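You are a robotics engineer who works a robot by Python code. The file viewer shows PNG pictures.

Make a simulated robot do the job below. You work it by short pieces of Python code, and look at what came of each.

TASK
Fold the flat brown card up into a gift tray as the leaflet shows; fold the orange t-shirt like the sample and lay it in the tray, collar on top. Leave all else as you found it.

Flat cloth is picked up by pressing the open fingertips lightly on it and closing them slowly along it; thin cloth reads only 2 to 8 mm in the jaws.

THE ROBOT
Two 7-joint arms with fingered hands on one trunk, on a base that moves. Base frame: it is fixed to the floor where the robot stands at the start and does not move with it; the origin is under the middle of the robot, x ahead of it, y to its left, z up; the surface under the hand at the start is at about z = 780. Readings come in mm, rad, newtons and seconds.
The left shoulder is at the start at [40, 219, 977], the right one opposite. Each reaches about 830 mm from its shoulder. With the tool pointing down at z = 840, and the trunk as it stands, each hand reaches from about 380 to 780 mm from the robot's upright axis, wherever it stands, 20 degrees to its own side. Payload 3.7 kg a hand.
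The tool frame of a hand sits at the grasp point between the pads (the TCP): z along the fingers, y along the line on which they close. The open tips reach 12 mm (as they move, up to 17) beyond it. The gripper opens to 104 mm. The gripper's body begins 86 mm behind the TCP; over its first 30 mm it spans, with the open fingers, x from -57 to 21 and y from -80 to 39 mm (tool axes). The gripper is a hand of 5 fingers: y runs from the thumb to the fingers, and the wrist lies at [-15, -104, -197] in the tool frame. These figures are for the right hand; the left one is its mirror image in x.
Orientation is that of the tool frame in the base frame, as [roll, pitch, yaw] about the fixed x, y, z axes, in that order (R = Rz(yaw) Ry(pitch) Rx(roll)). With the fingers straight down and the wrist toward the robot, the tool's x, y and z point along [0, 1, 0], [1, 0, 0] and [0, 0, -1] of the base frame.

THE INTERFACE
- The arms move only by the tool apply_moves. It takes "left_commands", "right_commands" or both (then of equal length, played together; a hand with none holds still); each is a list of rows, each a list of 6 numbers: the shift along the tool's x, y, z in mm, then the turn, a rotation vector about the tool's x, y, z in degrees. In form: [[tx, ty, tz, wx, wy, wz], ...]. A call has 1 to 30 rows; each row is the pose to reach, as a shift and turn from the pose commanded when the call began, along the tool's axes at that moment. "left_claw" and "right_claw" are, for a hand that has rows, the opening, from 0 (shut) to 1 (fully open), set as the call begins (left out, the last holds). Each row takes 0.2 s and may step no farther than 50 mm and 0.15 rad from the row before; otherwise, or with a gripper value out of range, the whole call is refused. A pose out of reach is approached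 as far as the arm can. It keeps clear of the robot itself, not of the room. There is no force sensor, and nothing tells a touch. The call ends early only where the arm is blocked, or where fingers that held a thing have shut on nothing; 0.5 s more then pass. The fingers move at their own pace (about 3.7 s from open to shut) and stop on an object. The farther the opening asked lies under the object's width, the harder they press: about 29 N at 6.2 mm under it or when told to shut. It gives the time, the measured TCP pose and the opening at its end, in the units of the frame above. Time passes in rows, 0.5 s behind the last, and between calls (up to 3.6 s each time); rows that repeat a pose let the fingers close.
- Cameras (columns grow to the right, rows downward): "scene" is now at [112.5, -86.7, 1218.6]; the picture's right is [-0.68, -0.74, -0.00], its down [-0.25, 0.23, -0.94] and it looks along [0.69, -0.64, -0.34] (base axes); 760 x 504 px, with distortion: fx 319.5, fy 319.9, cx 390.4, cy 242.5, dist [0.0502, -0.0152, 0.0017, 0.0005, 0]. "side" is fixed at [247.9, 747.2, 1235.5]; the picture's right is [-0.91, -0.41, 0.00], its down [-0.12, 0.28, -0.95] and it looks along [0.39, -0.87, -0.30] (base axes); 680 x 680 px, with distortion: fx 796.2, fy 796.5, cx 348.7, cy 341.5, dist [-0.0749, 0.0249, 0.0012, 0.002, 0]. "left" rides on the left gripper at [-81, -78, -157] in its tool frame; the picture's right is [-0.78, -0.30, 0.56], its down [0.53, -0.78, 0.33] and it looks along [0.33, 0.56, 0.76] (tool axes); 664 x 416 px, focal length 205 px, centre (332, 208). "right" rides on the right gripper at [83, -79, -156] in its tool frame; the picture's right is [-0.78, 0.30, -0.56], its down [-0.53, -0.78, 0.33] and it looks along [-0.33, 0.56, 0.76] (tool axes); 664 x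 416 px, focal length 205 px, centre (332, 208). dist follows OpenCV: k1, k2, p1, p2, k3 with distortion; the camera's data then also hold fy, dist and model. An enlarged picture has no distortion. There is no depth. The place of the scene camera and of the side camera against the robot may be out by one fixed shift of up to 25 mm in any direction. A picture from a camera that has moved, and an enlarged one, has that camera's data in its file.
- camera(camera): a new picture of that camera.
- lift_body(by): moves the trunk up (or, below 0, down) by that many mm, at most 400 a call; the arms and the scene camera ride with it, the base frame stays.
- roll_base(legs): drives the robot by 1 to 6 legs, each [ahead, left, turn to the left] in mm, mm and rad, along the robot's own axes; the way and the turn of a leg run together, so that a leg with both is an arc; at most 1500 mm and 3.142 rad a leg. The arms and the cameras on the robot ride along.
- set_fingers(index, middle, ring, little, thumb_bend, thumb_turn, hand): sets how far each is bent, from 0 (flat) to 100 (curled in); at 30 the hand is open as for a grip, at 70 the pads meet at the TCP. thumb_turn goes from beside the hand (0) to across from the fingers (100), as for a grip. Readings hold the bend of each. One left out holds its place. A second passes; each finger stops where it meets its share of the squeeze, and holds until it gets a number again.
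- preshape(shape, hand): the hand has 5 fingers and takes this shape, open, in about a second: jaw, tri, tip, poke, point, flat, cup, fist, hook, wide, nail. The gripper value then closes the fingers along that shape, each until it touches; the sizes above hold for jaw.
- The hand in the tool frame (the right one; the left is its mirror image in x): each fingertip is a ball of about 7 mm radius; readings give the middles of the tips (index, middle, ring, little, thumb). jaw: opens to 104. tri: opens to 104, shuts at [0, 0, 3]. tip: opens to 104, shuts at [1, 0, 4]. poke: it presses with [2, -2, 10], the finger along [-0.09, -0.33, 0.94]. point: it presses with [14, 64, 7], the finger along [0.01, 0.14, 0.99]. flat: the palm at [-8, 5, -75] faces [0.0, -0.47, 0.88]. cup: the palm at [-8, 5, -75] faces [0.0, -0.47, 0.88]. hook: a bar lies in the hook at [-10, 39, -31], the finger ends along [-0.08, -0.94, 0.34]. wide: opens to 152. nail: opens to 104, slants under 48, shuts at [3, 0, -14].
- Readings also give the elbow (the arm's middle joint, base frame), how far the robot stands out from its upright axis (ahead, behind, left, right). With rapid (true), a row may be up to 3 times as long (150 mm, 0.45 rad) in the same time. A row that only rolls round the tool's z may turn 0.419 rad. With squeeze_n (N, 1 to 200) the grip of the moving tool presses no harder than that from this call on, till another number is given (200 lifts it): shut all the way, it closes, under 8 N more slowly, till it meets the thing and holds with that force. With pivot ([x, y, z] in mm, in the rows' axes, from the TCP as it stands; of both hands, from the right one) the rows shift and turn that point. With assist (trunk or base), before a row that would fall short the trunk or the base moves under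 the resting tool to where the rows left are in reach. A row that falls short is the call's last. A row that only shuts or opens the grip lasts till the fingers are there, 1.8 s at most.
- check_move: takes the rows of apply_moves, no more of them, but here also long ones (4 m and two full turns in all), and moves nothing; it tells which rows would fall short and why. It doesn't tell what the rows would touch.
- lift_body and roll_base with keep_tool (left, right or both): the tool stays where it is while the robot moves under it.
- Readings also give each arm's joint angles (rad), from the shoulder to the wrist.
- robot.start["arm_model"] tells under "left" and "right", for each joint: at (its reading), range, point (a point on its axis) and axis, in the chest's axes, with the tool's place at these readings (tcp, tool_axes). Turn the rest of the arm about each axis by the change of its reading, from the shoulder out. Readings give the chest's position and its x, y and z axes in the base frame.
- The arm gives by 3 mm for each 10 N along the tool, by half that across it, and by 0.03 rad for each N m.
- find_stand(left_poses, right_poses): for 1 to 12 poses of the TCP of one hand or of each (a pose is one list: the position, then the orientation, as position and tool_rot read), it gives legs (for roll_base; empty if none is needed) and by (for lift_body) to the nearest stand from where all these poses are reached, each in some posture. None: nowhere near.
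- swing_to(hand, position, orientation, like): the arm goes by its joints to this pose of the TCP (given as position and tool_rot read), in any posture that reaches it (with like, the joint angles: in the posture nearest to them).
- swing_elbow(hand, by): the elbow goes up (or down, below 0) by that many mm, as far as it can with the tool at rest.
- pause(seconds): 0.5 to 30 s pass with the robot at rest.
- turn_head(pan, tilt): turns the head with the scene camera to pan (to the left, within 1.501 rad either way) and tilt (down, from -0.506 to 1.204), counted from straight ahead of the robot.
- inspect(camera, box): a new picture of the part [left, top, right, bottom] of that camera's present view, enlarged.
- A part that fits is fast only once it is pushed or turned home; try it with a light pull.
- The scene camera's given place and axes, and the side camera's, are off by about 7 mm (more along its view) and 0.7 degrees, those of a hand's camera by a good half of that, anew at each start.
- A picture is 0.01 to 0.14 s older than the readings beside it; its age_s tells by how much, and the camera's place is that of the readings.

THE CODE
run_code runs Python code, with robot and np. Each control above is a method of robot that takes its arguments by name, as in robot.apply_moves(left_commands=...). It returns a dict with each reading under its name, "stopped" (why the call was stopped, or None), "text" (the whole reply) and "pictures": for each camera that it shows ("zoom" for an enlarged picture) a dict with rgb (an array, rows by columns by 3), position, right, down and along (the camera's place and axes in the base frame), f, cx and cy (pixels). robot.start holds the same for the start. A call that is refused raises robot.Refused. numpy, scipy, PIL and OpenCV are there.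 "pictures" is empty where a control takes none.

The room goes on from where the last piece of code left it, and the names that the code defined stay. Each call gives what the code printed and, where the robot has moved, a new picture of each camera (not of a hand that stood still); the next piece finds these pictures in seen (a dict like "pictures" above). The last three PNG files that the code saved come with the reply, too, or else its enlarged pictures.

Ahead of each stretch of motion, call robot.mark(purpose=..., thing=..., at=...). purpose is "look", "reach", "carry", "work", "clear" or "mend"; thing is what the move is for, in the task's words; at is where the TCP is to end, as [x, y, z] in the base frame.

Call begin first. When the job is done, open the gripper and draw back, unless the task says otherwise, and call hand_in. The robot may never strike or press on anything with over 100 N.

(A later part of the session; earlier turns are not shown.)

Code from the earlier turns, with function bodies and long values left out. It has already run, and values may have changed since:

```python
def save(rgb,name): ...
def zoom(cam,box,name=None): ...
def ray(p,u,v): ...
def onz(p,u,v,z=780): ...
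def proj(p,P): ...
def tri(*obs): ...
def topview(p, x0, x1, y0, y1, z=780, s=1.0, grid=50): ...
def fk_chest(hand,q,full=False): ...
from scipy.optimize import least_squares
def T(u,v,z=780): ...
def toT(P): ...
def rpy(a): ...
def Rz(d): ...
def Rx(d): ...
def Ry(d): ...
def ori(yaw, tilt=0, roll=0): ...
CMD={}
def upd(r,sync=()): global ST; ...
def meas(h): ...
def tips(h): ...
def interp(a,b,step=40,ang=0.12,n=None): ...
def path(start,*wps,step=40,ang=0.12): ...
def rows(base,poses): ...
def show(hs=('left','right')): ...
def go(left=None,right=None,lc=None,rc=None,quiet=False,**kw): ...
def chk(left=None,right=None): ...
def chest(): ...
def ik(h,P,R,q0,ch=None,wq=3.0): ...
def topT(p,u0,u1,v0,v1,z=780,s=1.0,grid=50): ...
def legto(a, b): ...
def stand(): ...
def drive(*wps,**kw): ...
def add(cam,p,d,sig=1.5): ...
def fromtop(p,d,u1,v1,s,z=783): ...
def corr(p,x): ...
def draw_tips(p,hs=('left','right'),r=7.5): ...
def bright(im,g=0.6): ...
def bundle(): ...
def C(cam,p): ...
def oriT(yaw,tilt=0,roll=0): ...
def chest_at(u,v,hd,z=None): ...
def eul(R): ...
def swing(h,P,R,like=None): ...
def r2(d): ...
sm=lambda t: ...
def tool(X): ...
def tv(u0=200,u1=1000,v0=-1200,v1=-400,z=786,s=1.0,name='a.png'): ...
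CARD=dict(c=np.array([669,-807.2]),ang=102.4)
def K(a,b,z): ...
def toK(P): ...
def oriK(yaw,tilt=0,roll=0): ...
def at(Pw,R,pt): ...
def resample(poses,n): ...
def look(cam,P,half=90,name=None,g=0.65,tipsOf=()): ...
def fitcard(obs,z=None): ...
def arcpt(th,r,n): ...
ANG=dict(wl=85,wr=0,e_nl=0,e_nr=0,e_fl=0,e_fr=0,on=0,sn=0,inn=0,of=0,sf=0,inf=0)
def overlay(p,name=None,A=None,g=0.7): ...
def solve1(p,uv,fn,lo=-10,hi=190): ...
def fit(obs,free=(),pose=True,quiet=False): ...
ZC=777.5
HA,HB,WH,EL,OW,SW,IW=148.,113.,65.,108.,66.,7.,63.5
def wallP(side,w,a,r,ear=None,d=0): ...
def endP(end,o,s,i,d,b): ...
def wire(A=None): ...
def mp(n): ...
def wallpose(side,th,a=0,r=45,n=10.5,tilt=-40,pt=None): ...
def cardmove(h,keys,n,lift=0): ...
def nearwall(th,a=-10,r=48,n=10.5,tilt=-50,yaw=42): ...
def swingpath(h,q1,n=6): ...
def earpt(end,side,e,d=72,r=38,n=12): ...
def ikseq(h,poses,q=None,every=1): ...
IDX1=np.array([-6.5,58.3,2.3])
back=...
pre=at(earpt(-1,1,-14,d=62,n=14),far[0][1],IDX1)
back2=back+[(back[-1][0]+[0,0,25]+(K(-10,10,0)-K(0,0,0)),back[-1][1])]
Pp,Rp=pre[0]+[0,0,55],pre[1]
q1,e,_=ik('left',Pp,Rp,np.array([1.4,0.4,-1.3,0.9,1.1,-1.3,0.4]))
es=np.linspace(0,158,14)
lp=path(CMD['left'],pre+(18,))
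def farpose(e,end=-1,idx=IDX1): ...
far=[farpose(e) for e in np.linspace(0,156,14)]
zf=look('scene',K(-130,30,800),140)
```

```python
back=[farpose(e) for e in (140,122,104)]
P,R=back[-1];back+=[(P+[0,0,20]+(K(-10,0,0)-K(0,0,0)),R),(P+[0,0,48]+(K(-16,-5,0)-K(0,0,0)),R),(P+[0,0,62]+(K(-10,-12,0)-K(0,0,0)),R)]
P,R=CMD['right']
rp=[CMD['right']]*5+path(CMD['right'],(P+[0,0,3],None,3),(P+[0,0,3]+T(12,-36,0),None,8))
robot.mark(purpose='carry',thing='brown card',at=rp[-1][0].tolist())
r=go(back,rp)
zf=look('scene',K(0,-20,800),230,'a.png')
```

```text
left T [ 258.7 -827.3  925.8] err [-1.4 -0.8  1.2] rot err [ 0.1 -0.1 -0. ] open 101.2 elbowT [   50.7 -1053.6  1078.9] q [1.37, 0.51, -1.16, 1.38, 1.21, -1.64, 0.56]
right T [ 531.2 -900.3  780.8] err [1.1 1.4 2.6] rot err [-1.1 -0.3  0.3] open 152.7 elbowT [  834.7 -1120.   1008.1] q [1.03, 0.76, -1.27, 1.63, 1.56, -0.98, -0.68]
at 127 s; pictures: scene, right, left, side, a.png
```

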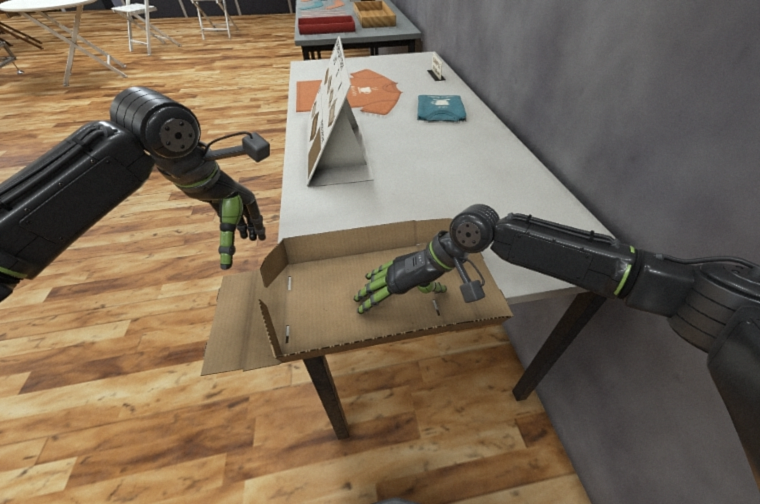

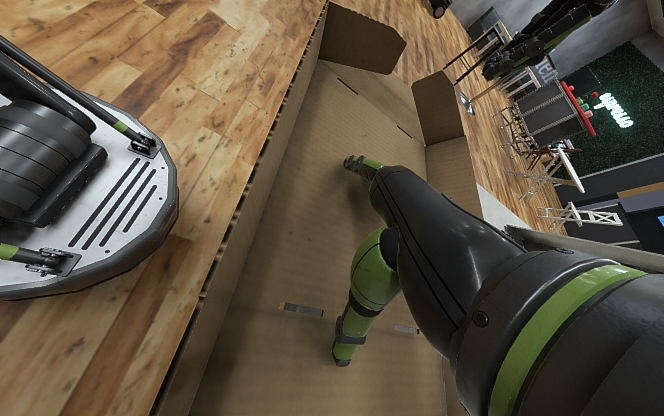

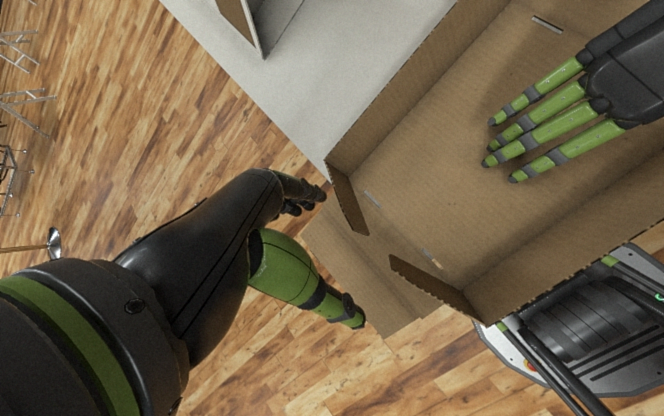

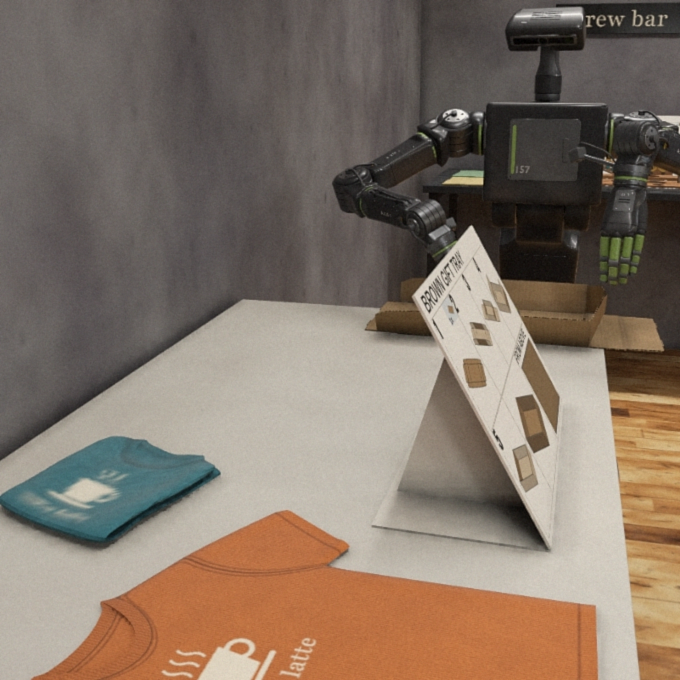

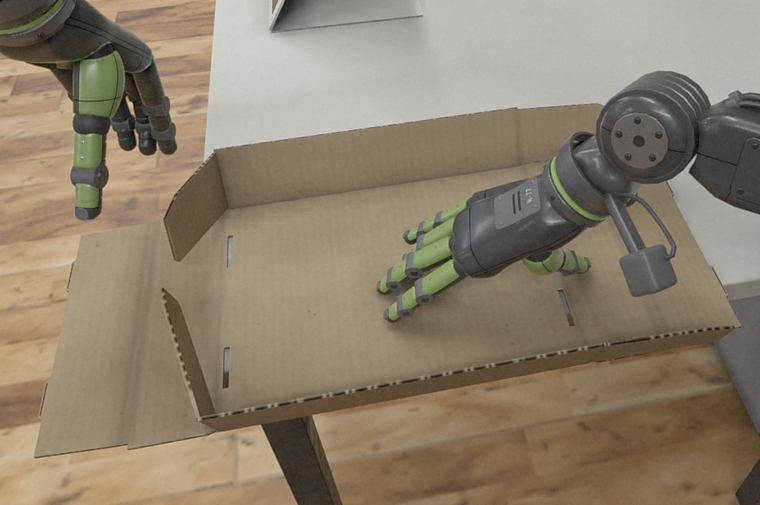

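```python
ANG['e_nl']=70
fit([(zf,'S_nl',230,251),(zf,'S_nr',226,367),(zf,'S_fr',566,307),(zf,'IC_nl',81,236),(zf,'IC_nr',34,457),(zf,'WC_nl',215,150),(zf,'WC_fl',516,107),(zf,'WC_nr',198,420),(zf,'WC_fr',606,343),(zf,'ET_nr',163,289),(zf,'ET_nl',164,221),(zf,'ET_fr',735,326)],['wl','wr','e_nl','e_nr'])
OFF={'right':T(5,5,6),'left':T(2,1,1)}
IDR=np.array([6.4,58.2,3.4]);THR=np.array([-0.5,-59.8,2.3])
def farposeR(e): return at(earpt(1,1,e,d=62+10*e/150,n=11+7*max(0,e-90)/60)+OFF['right'],oriK(95+10*max(e,0)/150,24),IDR)
preR=farposeR(-16)
P0,R0_=CMD['right']
rp=path(CMD['right'],(P0+[0,0,22],None,11),(P0+[0,0,105]+T(20,20,0),None,35),(preR[0]+[0,0,65],preR[1],35),(preR[0]+[0,0,55],None))
RhL=oriK(8,1.5);PhL,_=at(K(-18,10,ZC+8)+OFF['left'],RhL,[2,38,4.4])
lp=[CMD['left']]*2+path(CMD['left'],(PhL+[0,0,120]+T(-50,0,0),oriK(35,8),30),(PhL+[0,0,60],RhL,25),(PhL+[0,0,20],None,18))
print(len(lp),len(rp));chk(lp,rp+[preR]+[farposeR(e) for e in np.linspace(0,156,6)])
robot.mark(purpose='reach',thing="brown card's far right ear",at=preR[0].tolist())
r=go(lp,rp,lc=0.6,rc=1.0);print(r['right_fingertips'],r['right_shape'])
zf=look('scene',K(0,0,800),230);overlay(zf,'a.png')
```

```text
card [ 437.  -859.2] -0.1 {'wl': np.float64(67.7), 'wr': np.float64(71.4), 'e_nl': np.float64(73.9), 'e_nr': np.float64(75.3)} res [1.4 1.9 1.5 0.8 0.6 2.1 1.4 0.3 1.6 1.  0.1 1.2]
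17 18
left every row is in reach
left fingertips at the last pose, as now bent (base frame): [[577.0, -770.0, 809.0], [572.0, -753.0, 809.0], [568.0, -737.0, 812.0], [561.0, -723.0, 831.0], [462.0, -799.0, 813.0]]
right every row is in reach
right fingertips at the last pose, as now bent (base frame): [[630.0, -642.0, 841.0], [656.0, -623.0, 833.0], [673.0, -630.0, 839.0], [693.0, -618.0, 864.0], [736.0, -756.0, 904.0]]
left T [ 383.  -856.7  813. ] err [-0.9 -1.3  1.1] rot err [-0.1 -0.3  0.1] open 61.9 elbowT [   79.5 -1069.7   993. ] q [1.07, 0.42, -1.13, 1.37, 1.45, -1.17, -0.67]
right T [ 658.8 -752.2  889. ] err [ 2.2  0.5 -1. ] rot err [-0.1  0.   0.1] open 98.5 elbowT [  768.7 -1047.1  1098.9] q [1.46, 0.52, -1.36, 0.92, 1.32, -1.41, 0.32]
[[6.4, 57.8, 3.2], [-11.0, 59.9, 4.1], [-28.3, 59.7, 0.0], [-42.2, 54.2, -17.8], [-0.3, -59.6, 2.4]] jaw
at 132 s; pictures: scene, right, left, side, a.png
```

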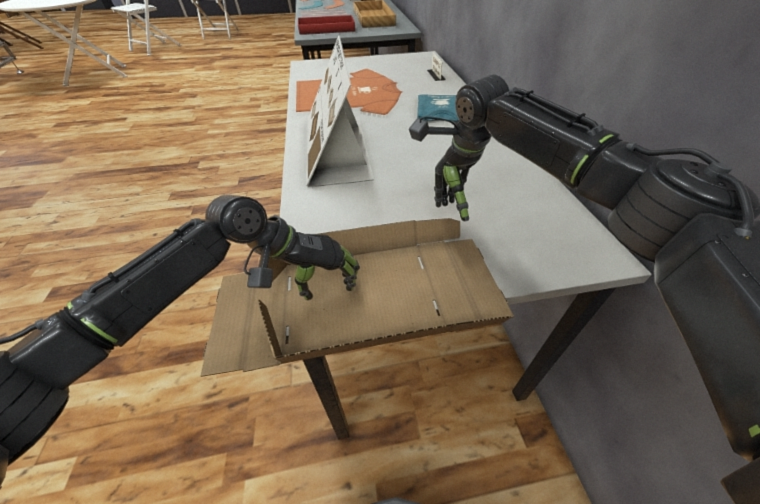

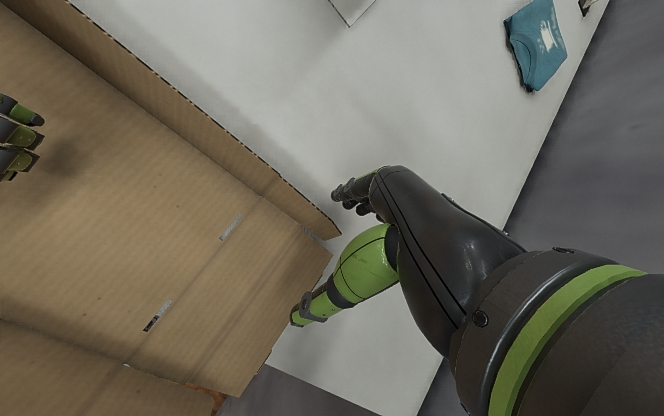

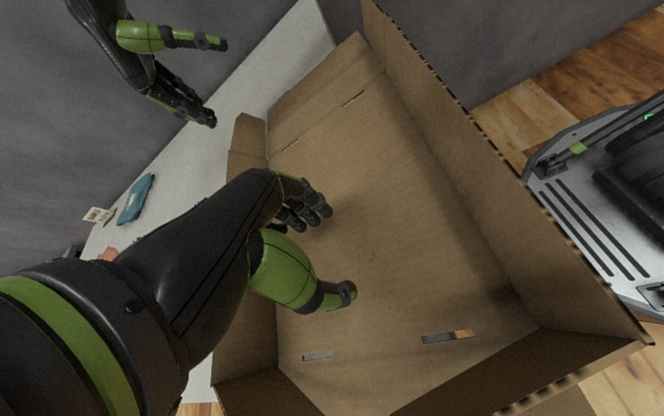

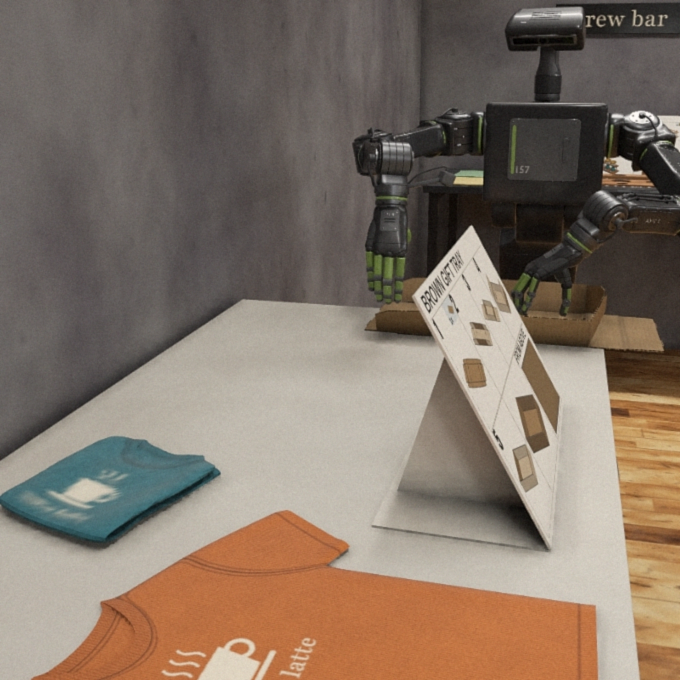

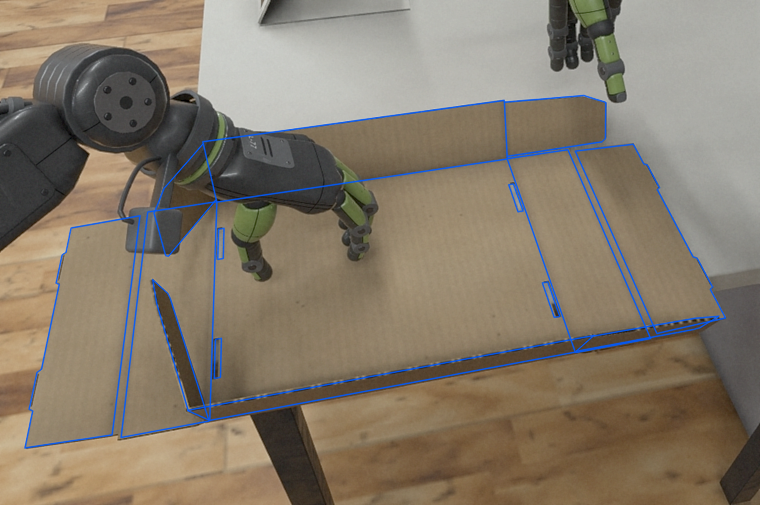

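```python
pr=C('right',seen['right'])
for z_ in(778,783,788): print(z_,toK(onz(pr,230.5,229,z_)),toK(onz(pr,157,316,z_)))
lp=path(CMD['left'],(PhL+[0,0,4],None,10),(PhL+[0,0,-4],None,4))
far=[farposeR(e) for e in np.linspace(0,158,14)]
rp=path(CMD['right'],preR+(14,))+far+[far[-1]]*2
robot.mark(purpose='work',thing="brown card's far right ear",at=rp[-1][0].tolist())
r=go(lp,rp)
ANG['e_fl']=150
zf=look('scene',K(100,20,800),150);overlay(zf,'a.png')
```

```text
778 [149.4  60.2 778. ] [147.3 -60.1 778. ]
783 [149.3  60.9 783. ] [147.3 -57.4 783. ]
788 [149.2  61.5 788. ] [147.2 -54.6 788. ]
left T [ 383.4 -856.3  794.2] err [-0.4 -1.   6.3] rot err [-0.9  0.   0.1] open 61.9 elbowT [   81.9 -1073.3   983. ] q [1.04, 0.41, -1.13, 1.34, 1.45, -1.14, -0.71]
right T [ 550.6 -816.9  861.8] err [ 0.7 -0.4 -0.6] rot err [-0.1 -0.   0.2] open 98.7 elbowT [  765.4 -1047.9  1079. ] q [1.39, 0.5, -1.4, 1.32, 1.28, -1.41, 0.54]
at 136 s; pictures: scene, right, left, side, a.png
```

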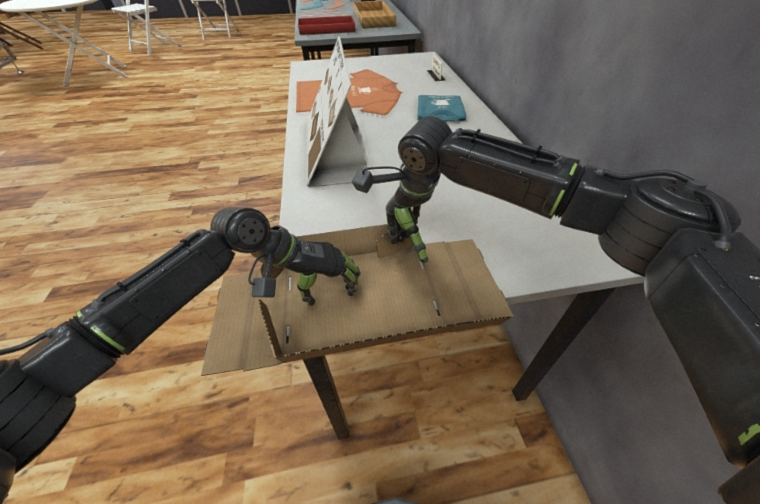

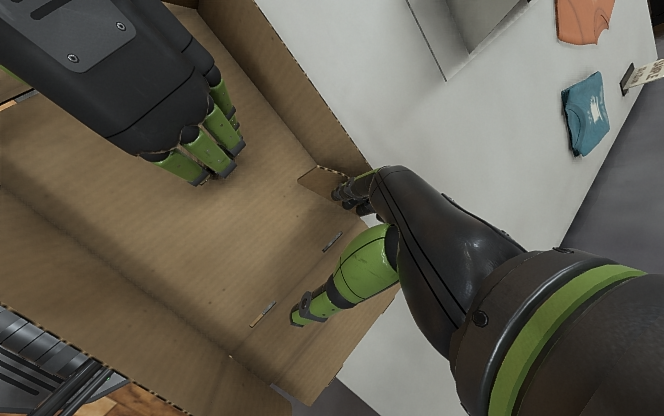

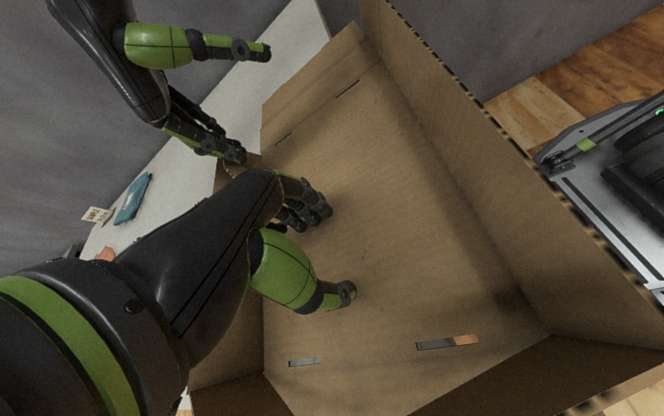

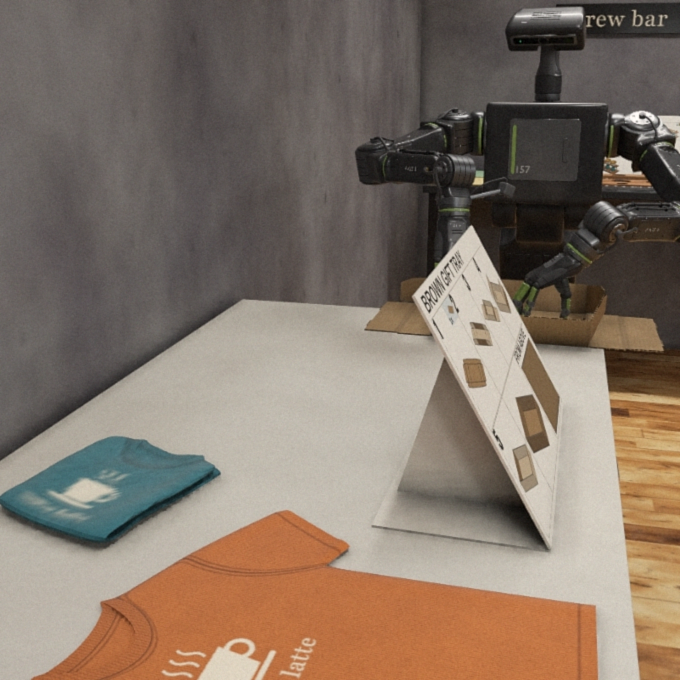

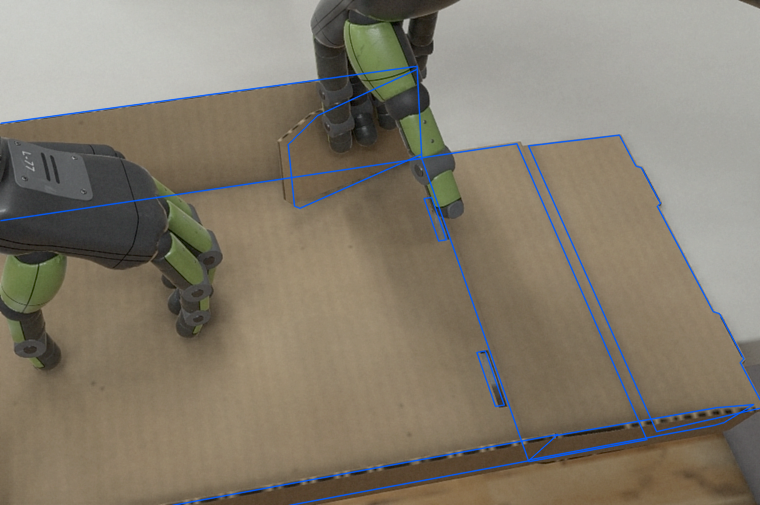

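```python
OFF['left']=T(2,1,4);OFF['right']=T(5,2,5)
def nearposeR(e): return at(earpt(1,-1,e,d=70,r=38,n=12)+OFF['right'],oriK(98+12*max(e,0)/150,-27),THR)
back=[farposeR(e) for e in (140,122,104)]
P,R=back[-1];back+=[(P+[0,0,20]+T(10,0,0),R),(P+[0,0,48]+T(18,-8,0),R)]
pn=nearposeR(-16)
tr_=path(back[-1],(K(205,-70,915),oriK(98,-2),35),(pn[0]+[0,0,45],pn[1],30),pn+(16,))
near=[nearposeR(e) for e in np.linspace(0,155,13)]
print([np.round(toK(P+R@THR)).tolist() for P,R in tr_]);print([np.round(toK(P+R@IDR)).tolist() for P,R in tr_+near[::2]])
chk(right=back+tr_+near)
robot.mark(purpose='reach',thing="brown card's near right ear",at=pn[0].tolist())
go(right=back+tr_)
robot.mark(purpose='work',thing="brown card's near right ear",at=near[-1][0].tolist())
go(right=near+[near[-1]]*2)
ANG.update(e_fl=75,e_fr=153)
zf=look('scene',K(100,-20,800),150);overlay(zf,'a.png')
```

```text
[[200.0, -68.0, 934.0], [205.0, -89.0, 926.0], [209.0, -110.0, 918.0], [214.0, -129.0, 911.0], [215.0, -136.0, 896.0], [216.0, -142.0, 882.0], [216.0, -148.0, 868.0], [217.0, -152.0, 854.0], [217.0, -152.0, 839.0], [217.0, -152.0, 824.0], [217.0, -152.0, 809.0]]
[[172.0, 40.0, 897.0], [178.0, 23.0, 903.0], [184.0, 5.0, 908.0], [191.0, -13.0, 914.0], [192.0, -21.0, 912.0], [193.0, -30.0, 910.0], [194.0, -39.0, 908.0], [195.0, -49.0, 906.0], [195.0, -49.0, 891.0], [195.0, -49.0, 876.0], [195.0, -49.0, 861.0], [201.0, -31.0, 867.0], [196.0, -2.0, 877.0], [177.0, 24.0, 886.0], [147.0, 40.0, 892.0], [112.0, 44.0, 894.0], [78.0, 34.0, 891.0], [51.0, 12.0, 884.0]]
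right every row is in reach
right fingertips at the last pose, as now bent (base frame): [[622.0, -754.0, 884.0], [637.0, -745.0, 883.0], [652.0, -738.0, 887.0], [671.0, -742.0, 900.0], [680.0, -843.0, 831.0]]
right T [ 646.9 -959.8  837.2] err [ 0.8  0.4 -0.7] rot err [-0.1 -0.1  0.1] open 98.3 elbowT [  934.5 -1262.7  1062.1] q [0.78, 1.34, -1.47, 2.41, -0.29, -0.97, 1.63]
right T [ 513.6 -894.9  860.4] err [ 0.7  0.3 -0.2] rot err [ 0.2 -0.1  0.2] open 96.8 elbowT [  868.1 -1149.   1021. ] q [1.03, 0.91, -1.49, 2.23, 0.02, -1.01, 1.35]
at 144 s; pictures: scene, right, side, a.png
```

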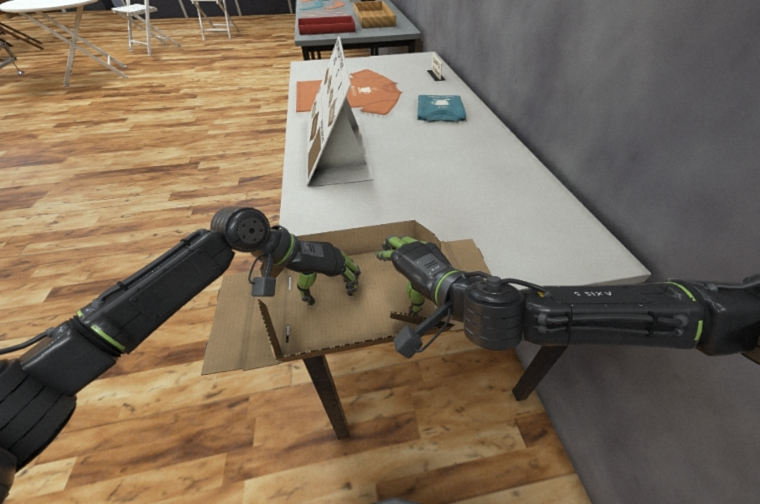

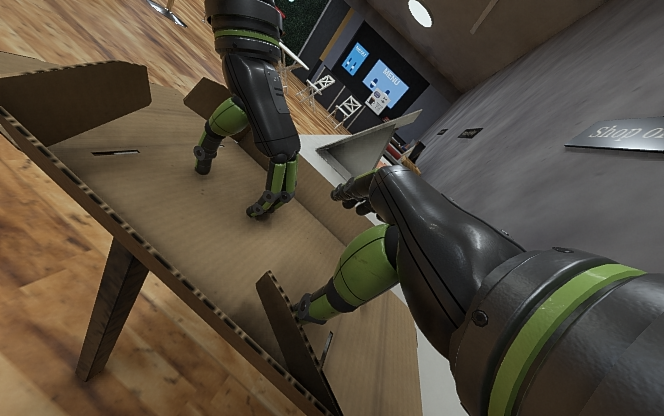

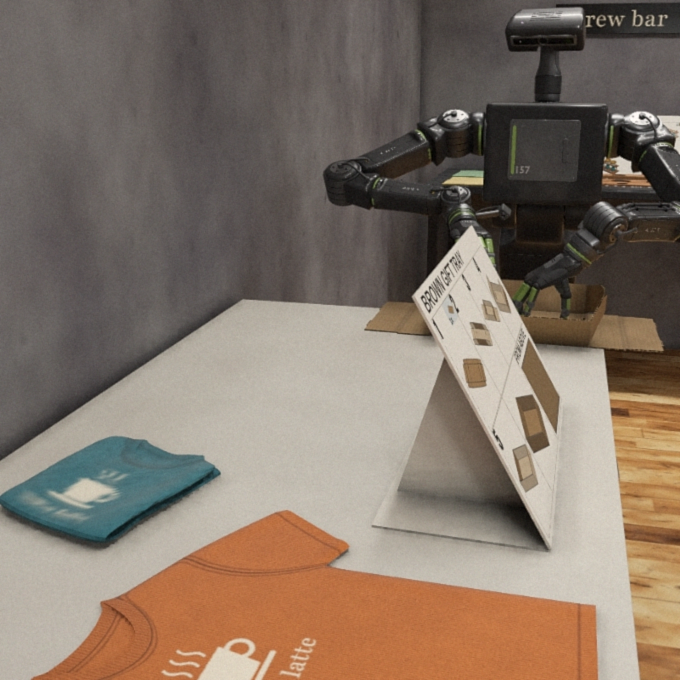

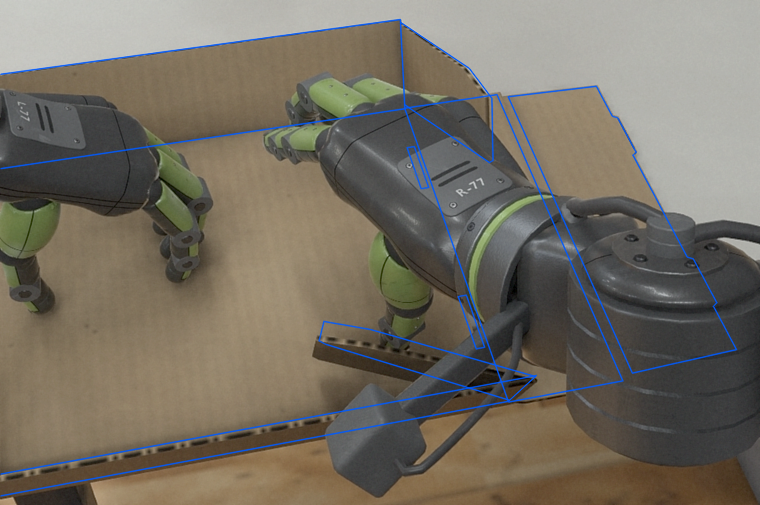

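```python
TH6R=np.array([0,-38.5,3.])
def E(end,x,b,z,h): return K(end*(HA+x),b,ZC+z)+OFF[h]
def hd(end,y): return 180-y if end>0 else y     # y: 0 = straight inward, >0 = pointing more away from the robot
back=[nearposeR(e) for e in (138,120,102,84,68)]
R1=oriK(hd(1,25),-48)
tr_=path(back[-1],at(E(1,110,-95,50,'right'),oriK(130,-38),[0,-50,3])+(28,),at(E(1,165,-100,15,'right'),R1,TH6R)+(25,),at(E(1,158,-97,-20,'right'),R1,TH6R)+(15,))
def stageA(end,h,pt,b0=-92,y0=25):
    out=[]
    for th,Rr,b in[(-2,121,b0),(6,120,b0),(15,117,b0*0.9),(25,112,b0*0.65),(36,107,b0*0.35),(47,104,b0*0.1),(58,103,0),(69,103,0),(80,103,0),(91,103,0),(101,102,0)]:
        o,zz_=arcpt(th,Rr,11.5);f=np.clip(th/100,0,1)
        out.append(at(E(end,o,b,zz_,h),oriK(hd(end,y0-(y0-10)*f),-48+8*f),pt))
    out.append(at(E(end,-22,0,101,h),out[-1][1],pt))
    return out
sA=stageA(1,'right',TH6R)
chk(right=back+tr_);chk(right=tr_[-3:]+sA);ikseq('right',back+tr_+sA,every=4)
```

```text
right every row is in reach
right fingertips at the last pose, as now bent (base frame): [[832.0, -806.0, 833.0], [836.0, -790.0, 834.0], [842.0, -774.0, 837.0], [862.0, -765.0, 845.0], [911.0, -823.0, 747.0]]
right every row is in reach
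right fingertips at the last pose, as now bent (base frame): [[628.0, -757.0, 945.0], [628.0, -740.0, 945.0], [629.0, -723.0, 948.0], [645.0, -709.0, 959.0], [720.0, -753.0, 870.0]]
   [1.05, 0.94, -1.48, 2.2, 0.05, -0.96, 1.35] 0.0 [  873.8 -1153.4  1028.6]
   [1.03, 1.17, -1.46, 2.2, 0.06, -0.83, 1.39] 0.0 [  912.4 -1205.1  1056.1]
   [0.14, 1.38, -0.6, 2.07, -0.51, -0.03, 1.7] 0.5 [  938.9 -1303.6  1060.4]
   [-0.08, 1.13, -0.2, 1.55, -0.42, 0.93, 1.34] 0.0 [  914.2 -1320.6   986.4]
   [0.09, 0.99, -0.31, 1.28, -0.49, 1.2, 1.26] 0.0 [  891.2 -1295.1   950.6]
   [0.29, 1.0, -0.42, 1.43, -0.6, 1.08, 1.48] 0.0 [  891.6 -1261.4   961.6]
   [0.69, 0.86, -0.61, 1.34, -0.8, 1.14, 1.73] 0.0 [  860.9 -1180.2   970.1]
   [0.78, 0.76, -0.71, 1.41, -0.91, 1.07, 1.85] 0.0 [  838.4 -1151.7   968.5]
at 144 s; pictures: scene, side
```

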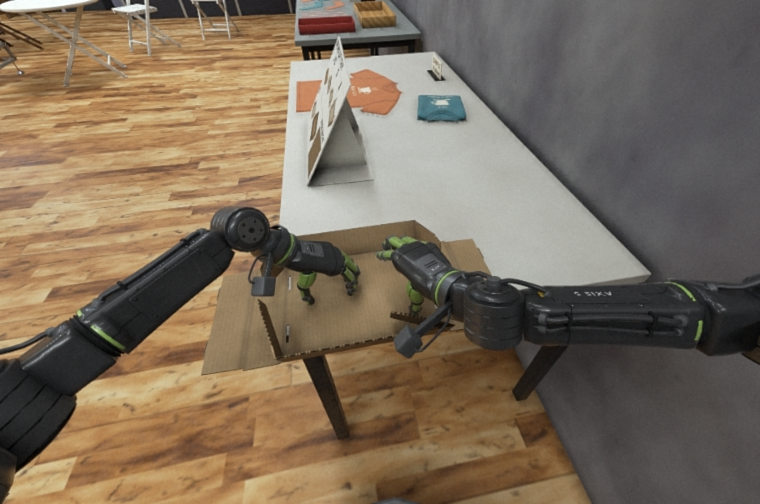

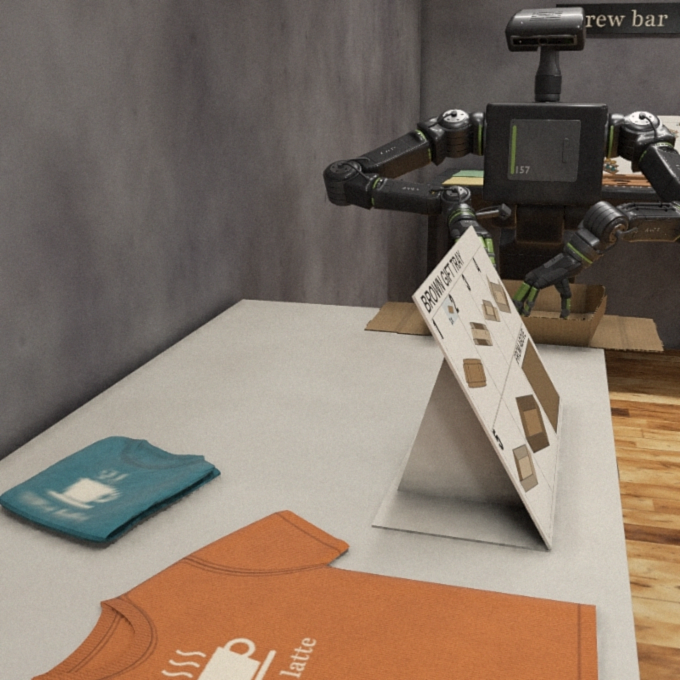

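```python
robot.mark(purpose='reach',thing="brown card's right end wall",at=tr_[-1][0].tolist())
go(right=back)
go(right=tr_,rc=0.6);print([toK(t) for t in tips('right')])
ANG.update(e_fl=78,e_fr=82)
zf=look('scene',K(200,-20,800),150);overlay(zf,'a.png');z2=look('right',K(280,-95,775),60,'b.png')
```

```text
right T [ 615.8 -874.1  866.3] err [ 1.   0.5 -0.7] rot err [-0.2 -0.1 -0.1] open 97.2 elbowT [  913.7 -1205.3  1057. ] q [1.04, 1.16, -1.47, 2.19, 0.04, -0.83, 1.4]
right T [ 727.1 -943.8  792.5] err [ 0.5  0.8 -0.6] rot err [-0.1 -0.1  0.2] open 62.8 elbowT [  900.3 -1290.5   965.1] q [0.13, 1.04, -0.43, 1.29, -0.39, 1.17, 1.2]
[array([261.8, -77.5, 818.6]), array([268.5, -62.5, 819.1]), array([278.3, -47.6, 821.9]), array([290.7, -38.7, 830.5]), array([311.6, -93.7, 761.5])]
at 149 s; pictures: scene, right, side, a.png, b.png
```

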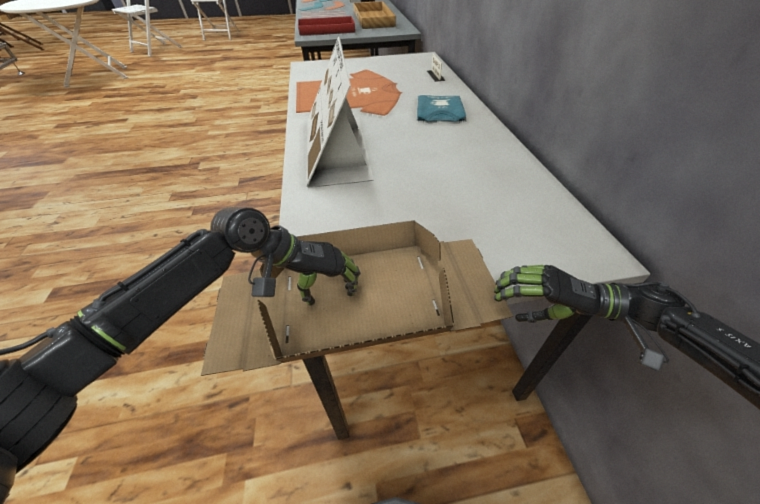

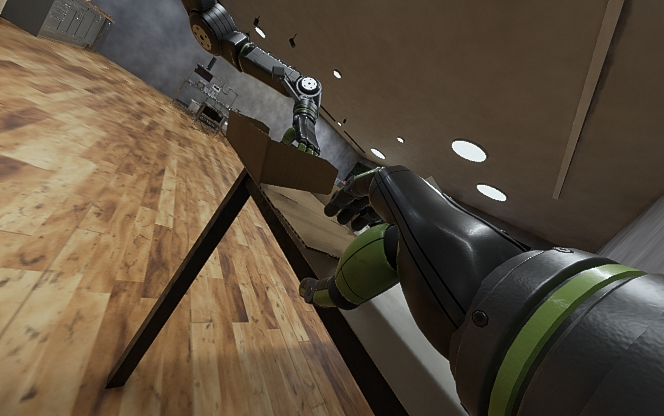

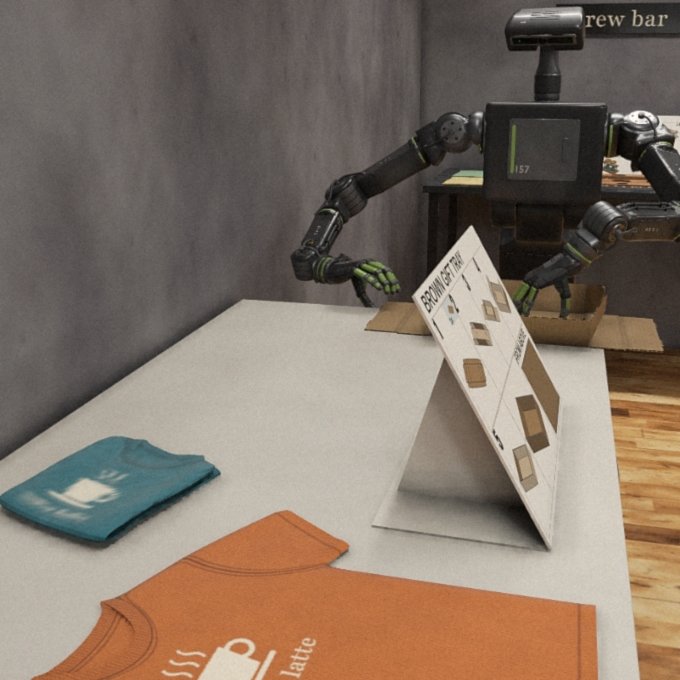

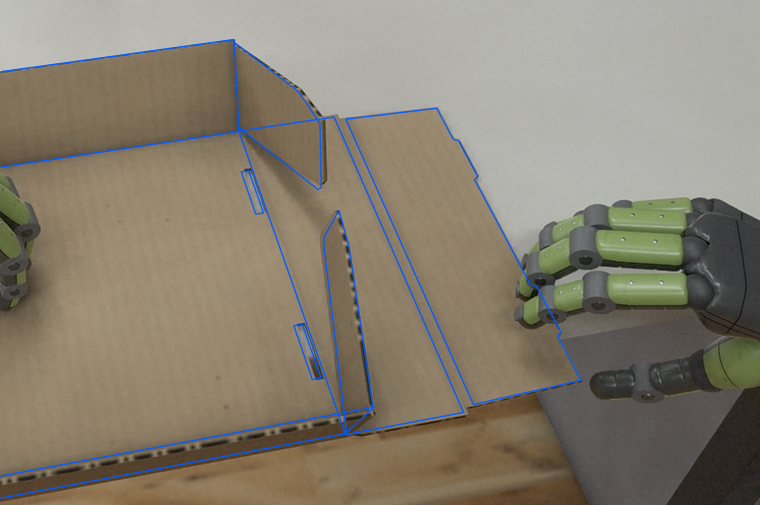

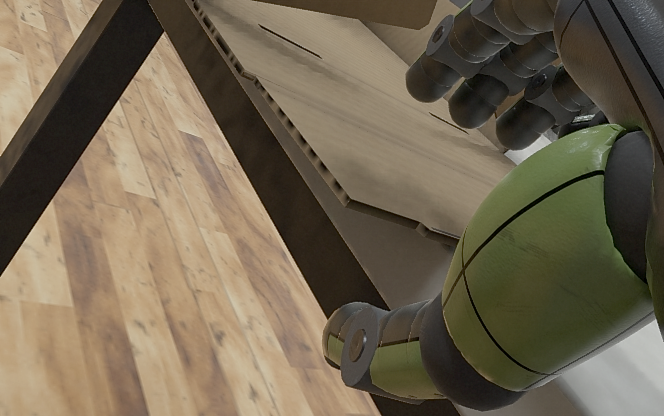

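```python
def closest(p,u,v,P):
    o,d=ray(p,u,v);return o+d*((P-o)@d)
tt_=tips('right')
print('scene sees thumb minus told',toT(closest(zf,604,385,tt_[4])-tt_[4]))
Pc=mp('IC_fr');print('hand cam sees corner minus model',toT(closest(z2,349,199,Pc)-Pc))
```

```text
scene sees thumb minus told [-3.7 -8.1 -6.2]
hand cam sees corner minus model [3.4 6.1 6. ]
at 149 s; pictures: none, as the robot has not moved
```

```python
OFF['right']=T(4,7,6)
sA=stageA(1,'right',TH6R,b0=-90)
rp=path(CMD['right'],at(E(1,124,-90,-20,'right'),R1,TH6R)+(18,))+sA
robot.mark(purpose='work',thing="brown card's right end wall",at=rp[-1][0].tolist())
r=go(right=rp[:11]);print([toK(t) for t in tips('right')][4],r['right_fingertips'][4])
ANG.update(of=60,sf=15,inf=15)
zf=look('scene',K(150,0,830),150,'a.png');z2=look('right',K(170,-60,830),110,'b.png');z3=look('left',K(150,0,830),130,'c.png')
```

```text
right T [ 612.3 -845.2  903.2] err [ 1.1  0.5 -0.6] rot err [ 0.2 -0.1 -0.1] open 62.2 elbowT [  867.8 -1175.3   985. ] q [0.75, 0.89, -0.73, 1.33, -0.72, 1.1, 1.69]
[202.    6.5 873.8] [0.8, -40.4, 3.0]
at 152 s; pictures: scene, right, side, a.png, b.png, c.png
```

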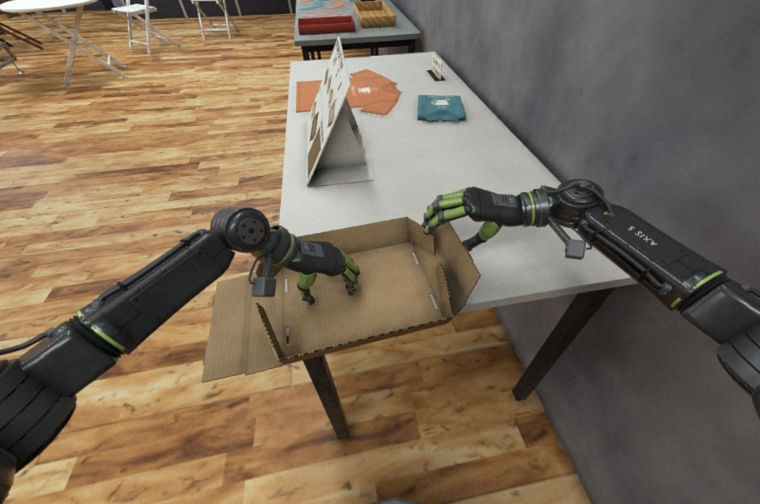

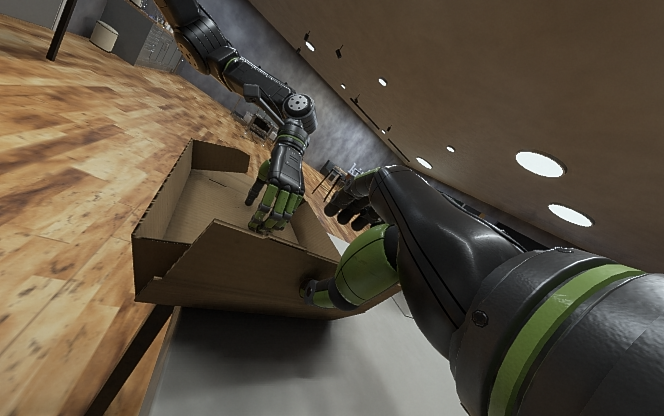

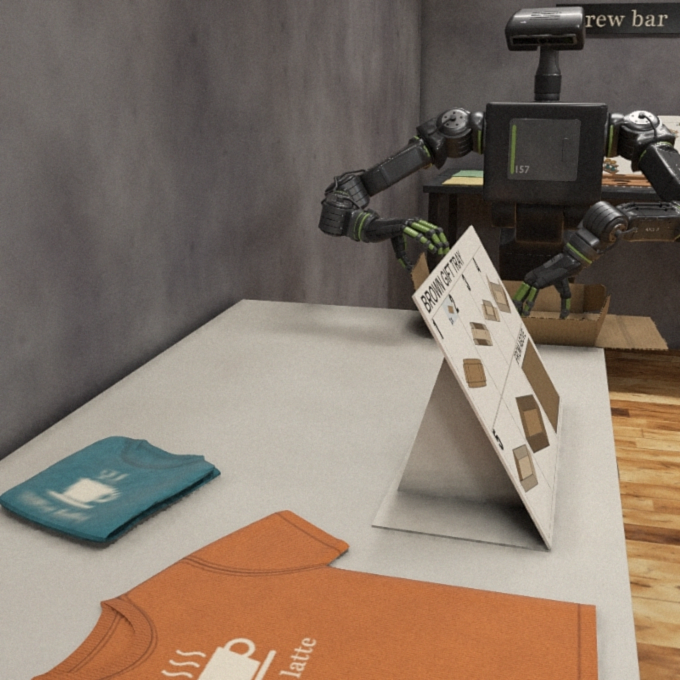

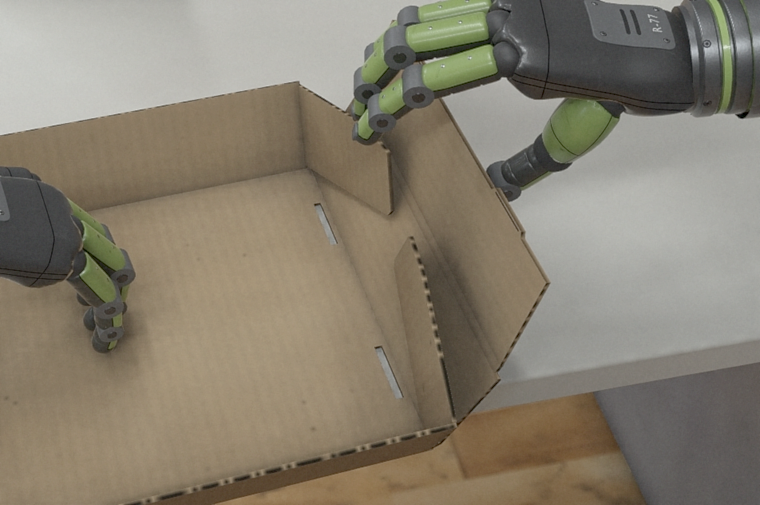

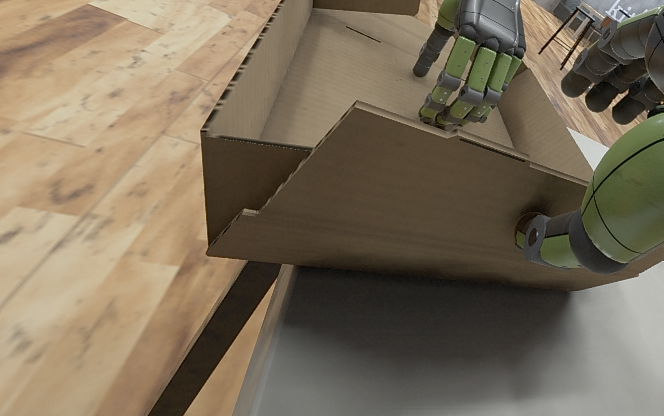

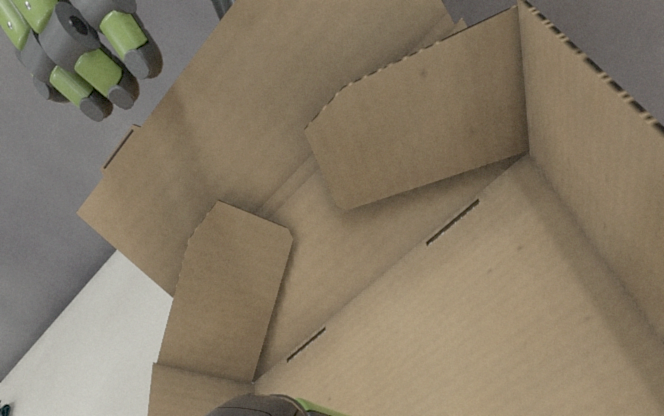

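```python
ps=C('scene',seen['scene'])
def fit2(obs,free,tie=None,pose=True):
    def setx(x):
        if pose: CARD['c']=np.array(x[:2]);CARD['ang']=x[2]
        for k,v in zip(free,x[3:]): ANG[k]=v
        for a,b in (tie or {}).items(): ANG[a]=ANG[b]
    x0=np.r_[CARD['c'],CARD['ang'],[ANG[k] for k in free]]
    def f(x):
        setx(x);res=[]
        for p,n,u,v in obs:
            P=mp(n);d=(P-p['position'])@p['along'];res+=list((proj(p,P)[0]-[u,v])*d/p['f'])
        return np.r_[res,0.003*(x-x0)]
    s=least_squares(f,x0,loss='soft_l1',f_scale=2);setx(s.x)
    print('card',CARD['c'],round(CARD['ang'],1),{k:round(float(ANG[k]),1) for k in free},'res',np.round(np.linalg.norm(s.fun[:2*len(obs)].reshape(-1,2),axis=1),1))
fit2([(zf,'S_fl',326,224),(zf,'S_fr',389,373),(zf,'WC_fl',299,82),(zf,'WC_fr',455,424),(zf,'OC_fr',500,379),(zf,'IC_fr',549,283),(zf,'ET_fr',411,237),(zf,'ET_fl',388,148),(ps,'IC_nr',202,382),(ps,'S_nr',287,335),(z3,'IC_fl',78,213)],['wl','wr','e_fl','e_fr','of','sf'],{'inf':'sf'})
overlay(zf,'a.png');overlay(z2,'b.png');overlay(z3,'c.png');print(toK(tips('right')[4]-OFF['right']))
```

```text
card [ 433.9 -853.2] 3.2 {'wl': 65.1, 'wr': 70.7, 'e_fl': 77.8, 'e_fr': 82.6, 'of': 59.2, 'sf': 8.8} res [1.7 1.7 1.3 1.  0.6 1.1 0.7 0.1 1.7 2.4 1.9]
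[200.4 -18.1 867.8]
at 152 s; pictures: a.png, b.png, c.png
```

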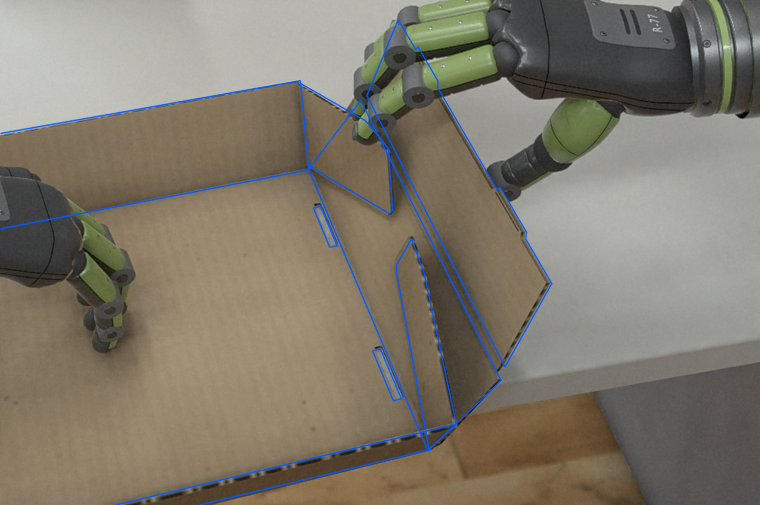

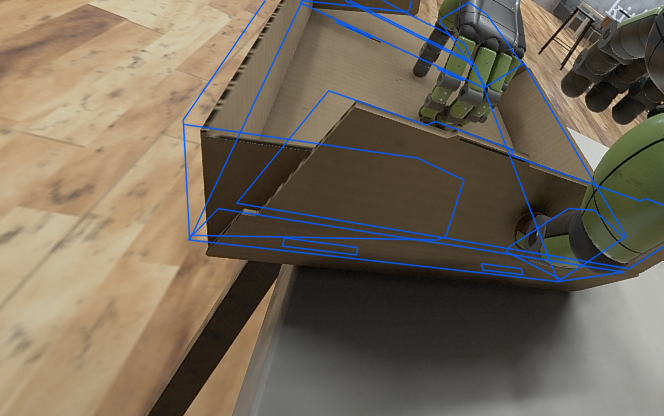

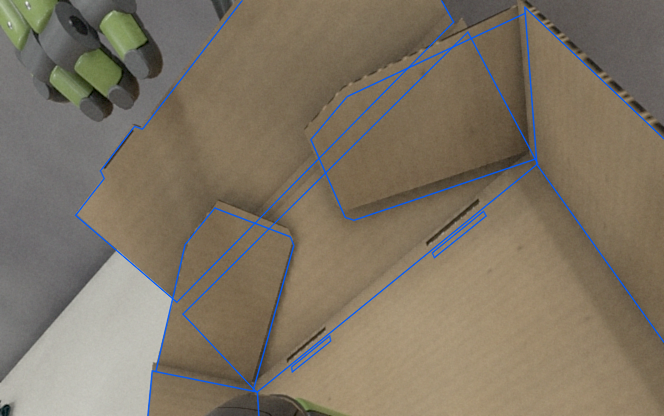

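```python
sA=stageA(1,'right',TH6R,b0=-90)
rp=sA[8:]
r=go(right=rp);print(toK(tips('right')[4]-OFF['right']),r['right_fingertips'][4])
zf=look('scene',K(150,0,830),150,'a.png');z2=look('right',K(150,-90,830),90,'b.png');z3=look('left',K(150,0,830),130,'c.png')
```

```text
right T [ 538.2 -835.4  911.9] err [1.8 0.5 0.4] rot err [ 0.2 -0.2 -0.1] open 66.4 elbowT [  827.1 -1128.    983.1] q [0.89, 0.72, -0.81, 1.28, -0.85, 1.14, 1.78]
[130.2   0.4 876.7] [-0.3, -41.6, 3.3]
at 154 s; pictures: scene, right, side, a.png, b.png, c.png
```

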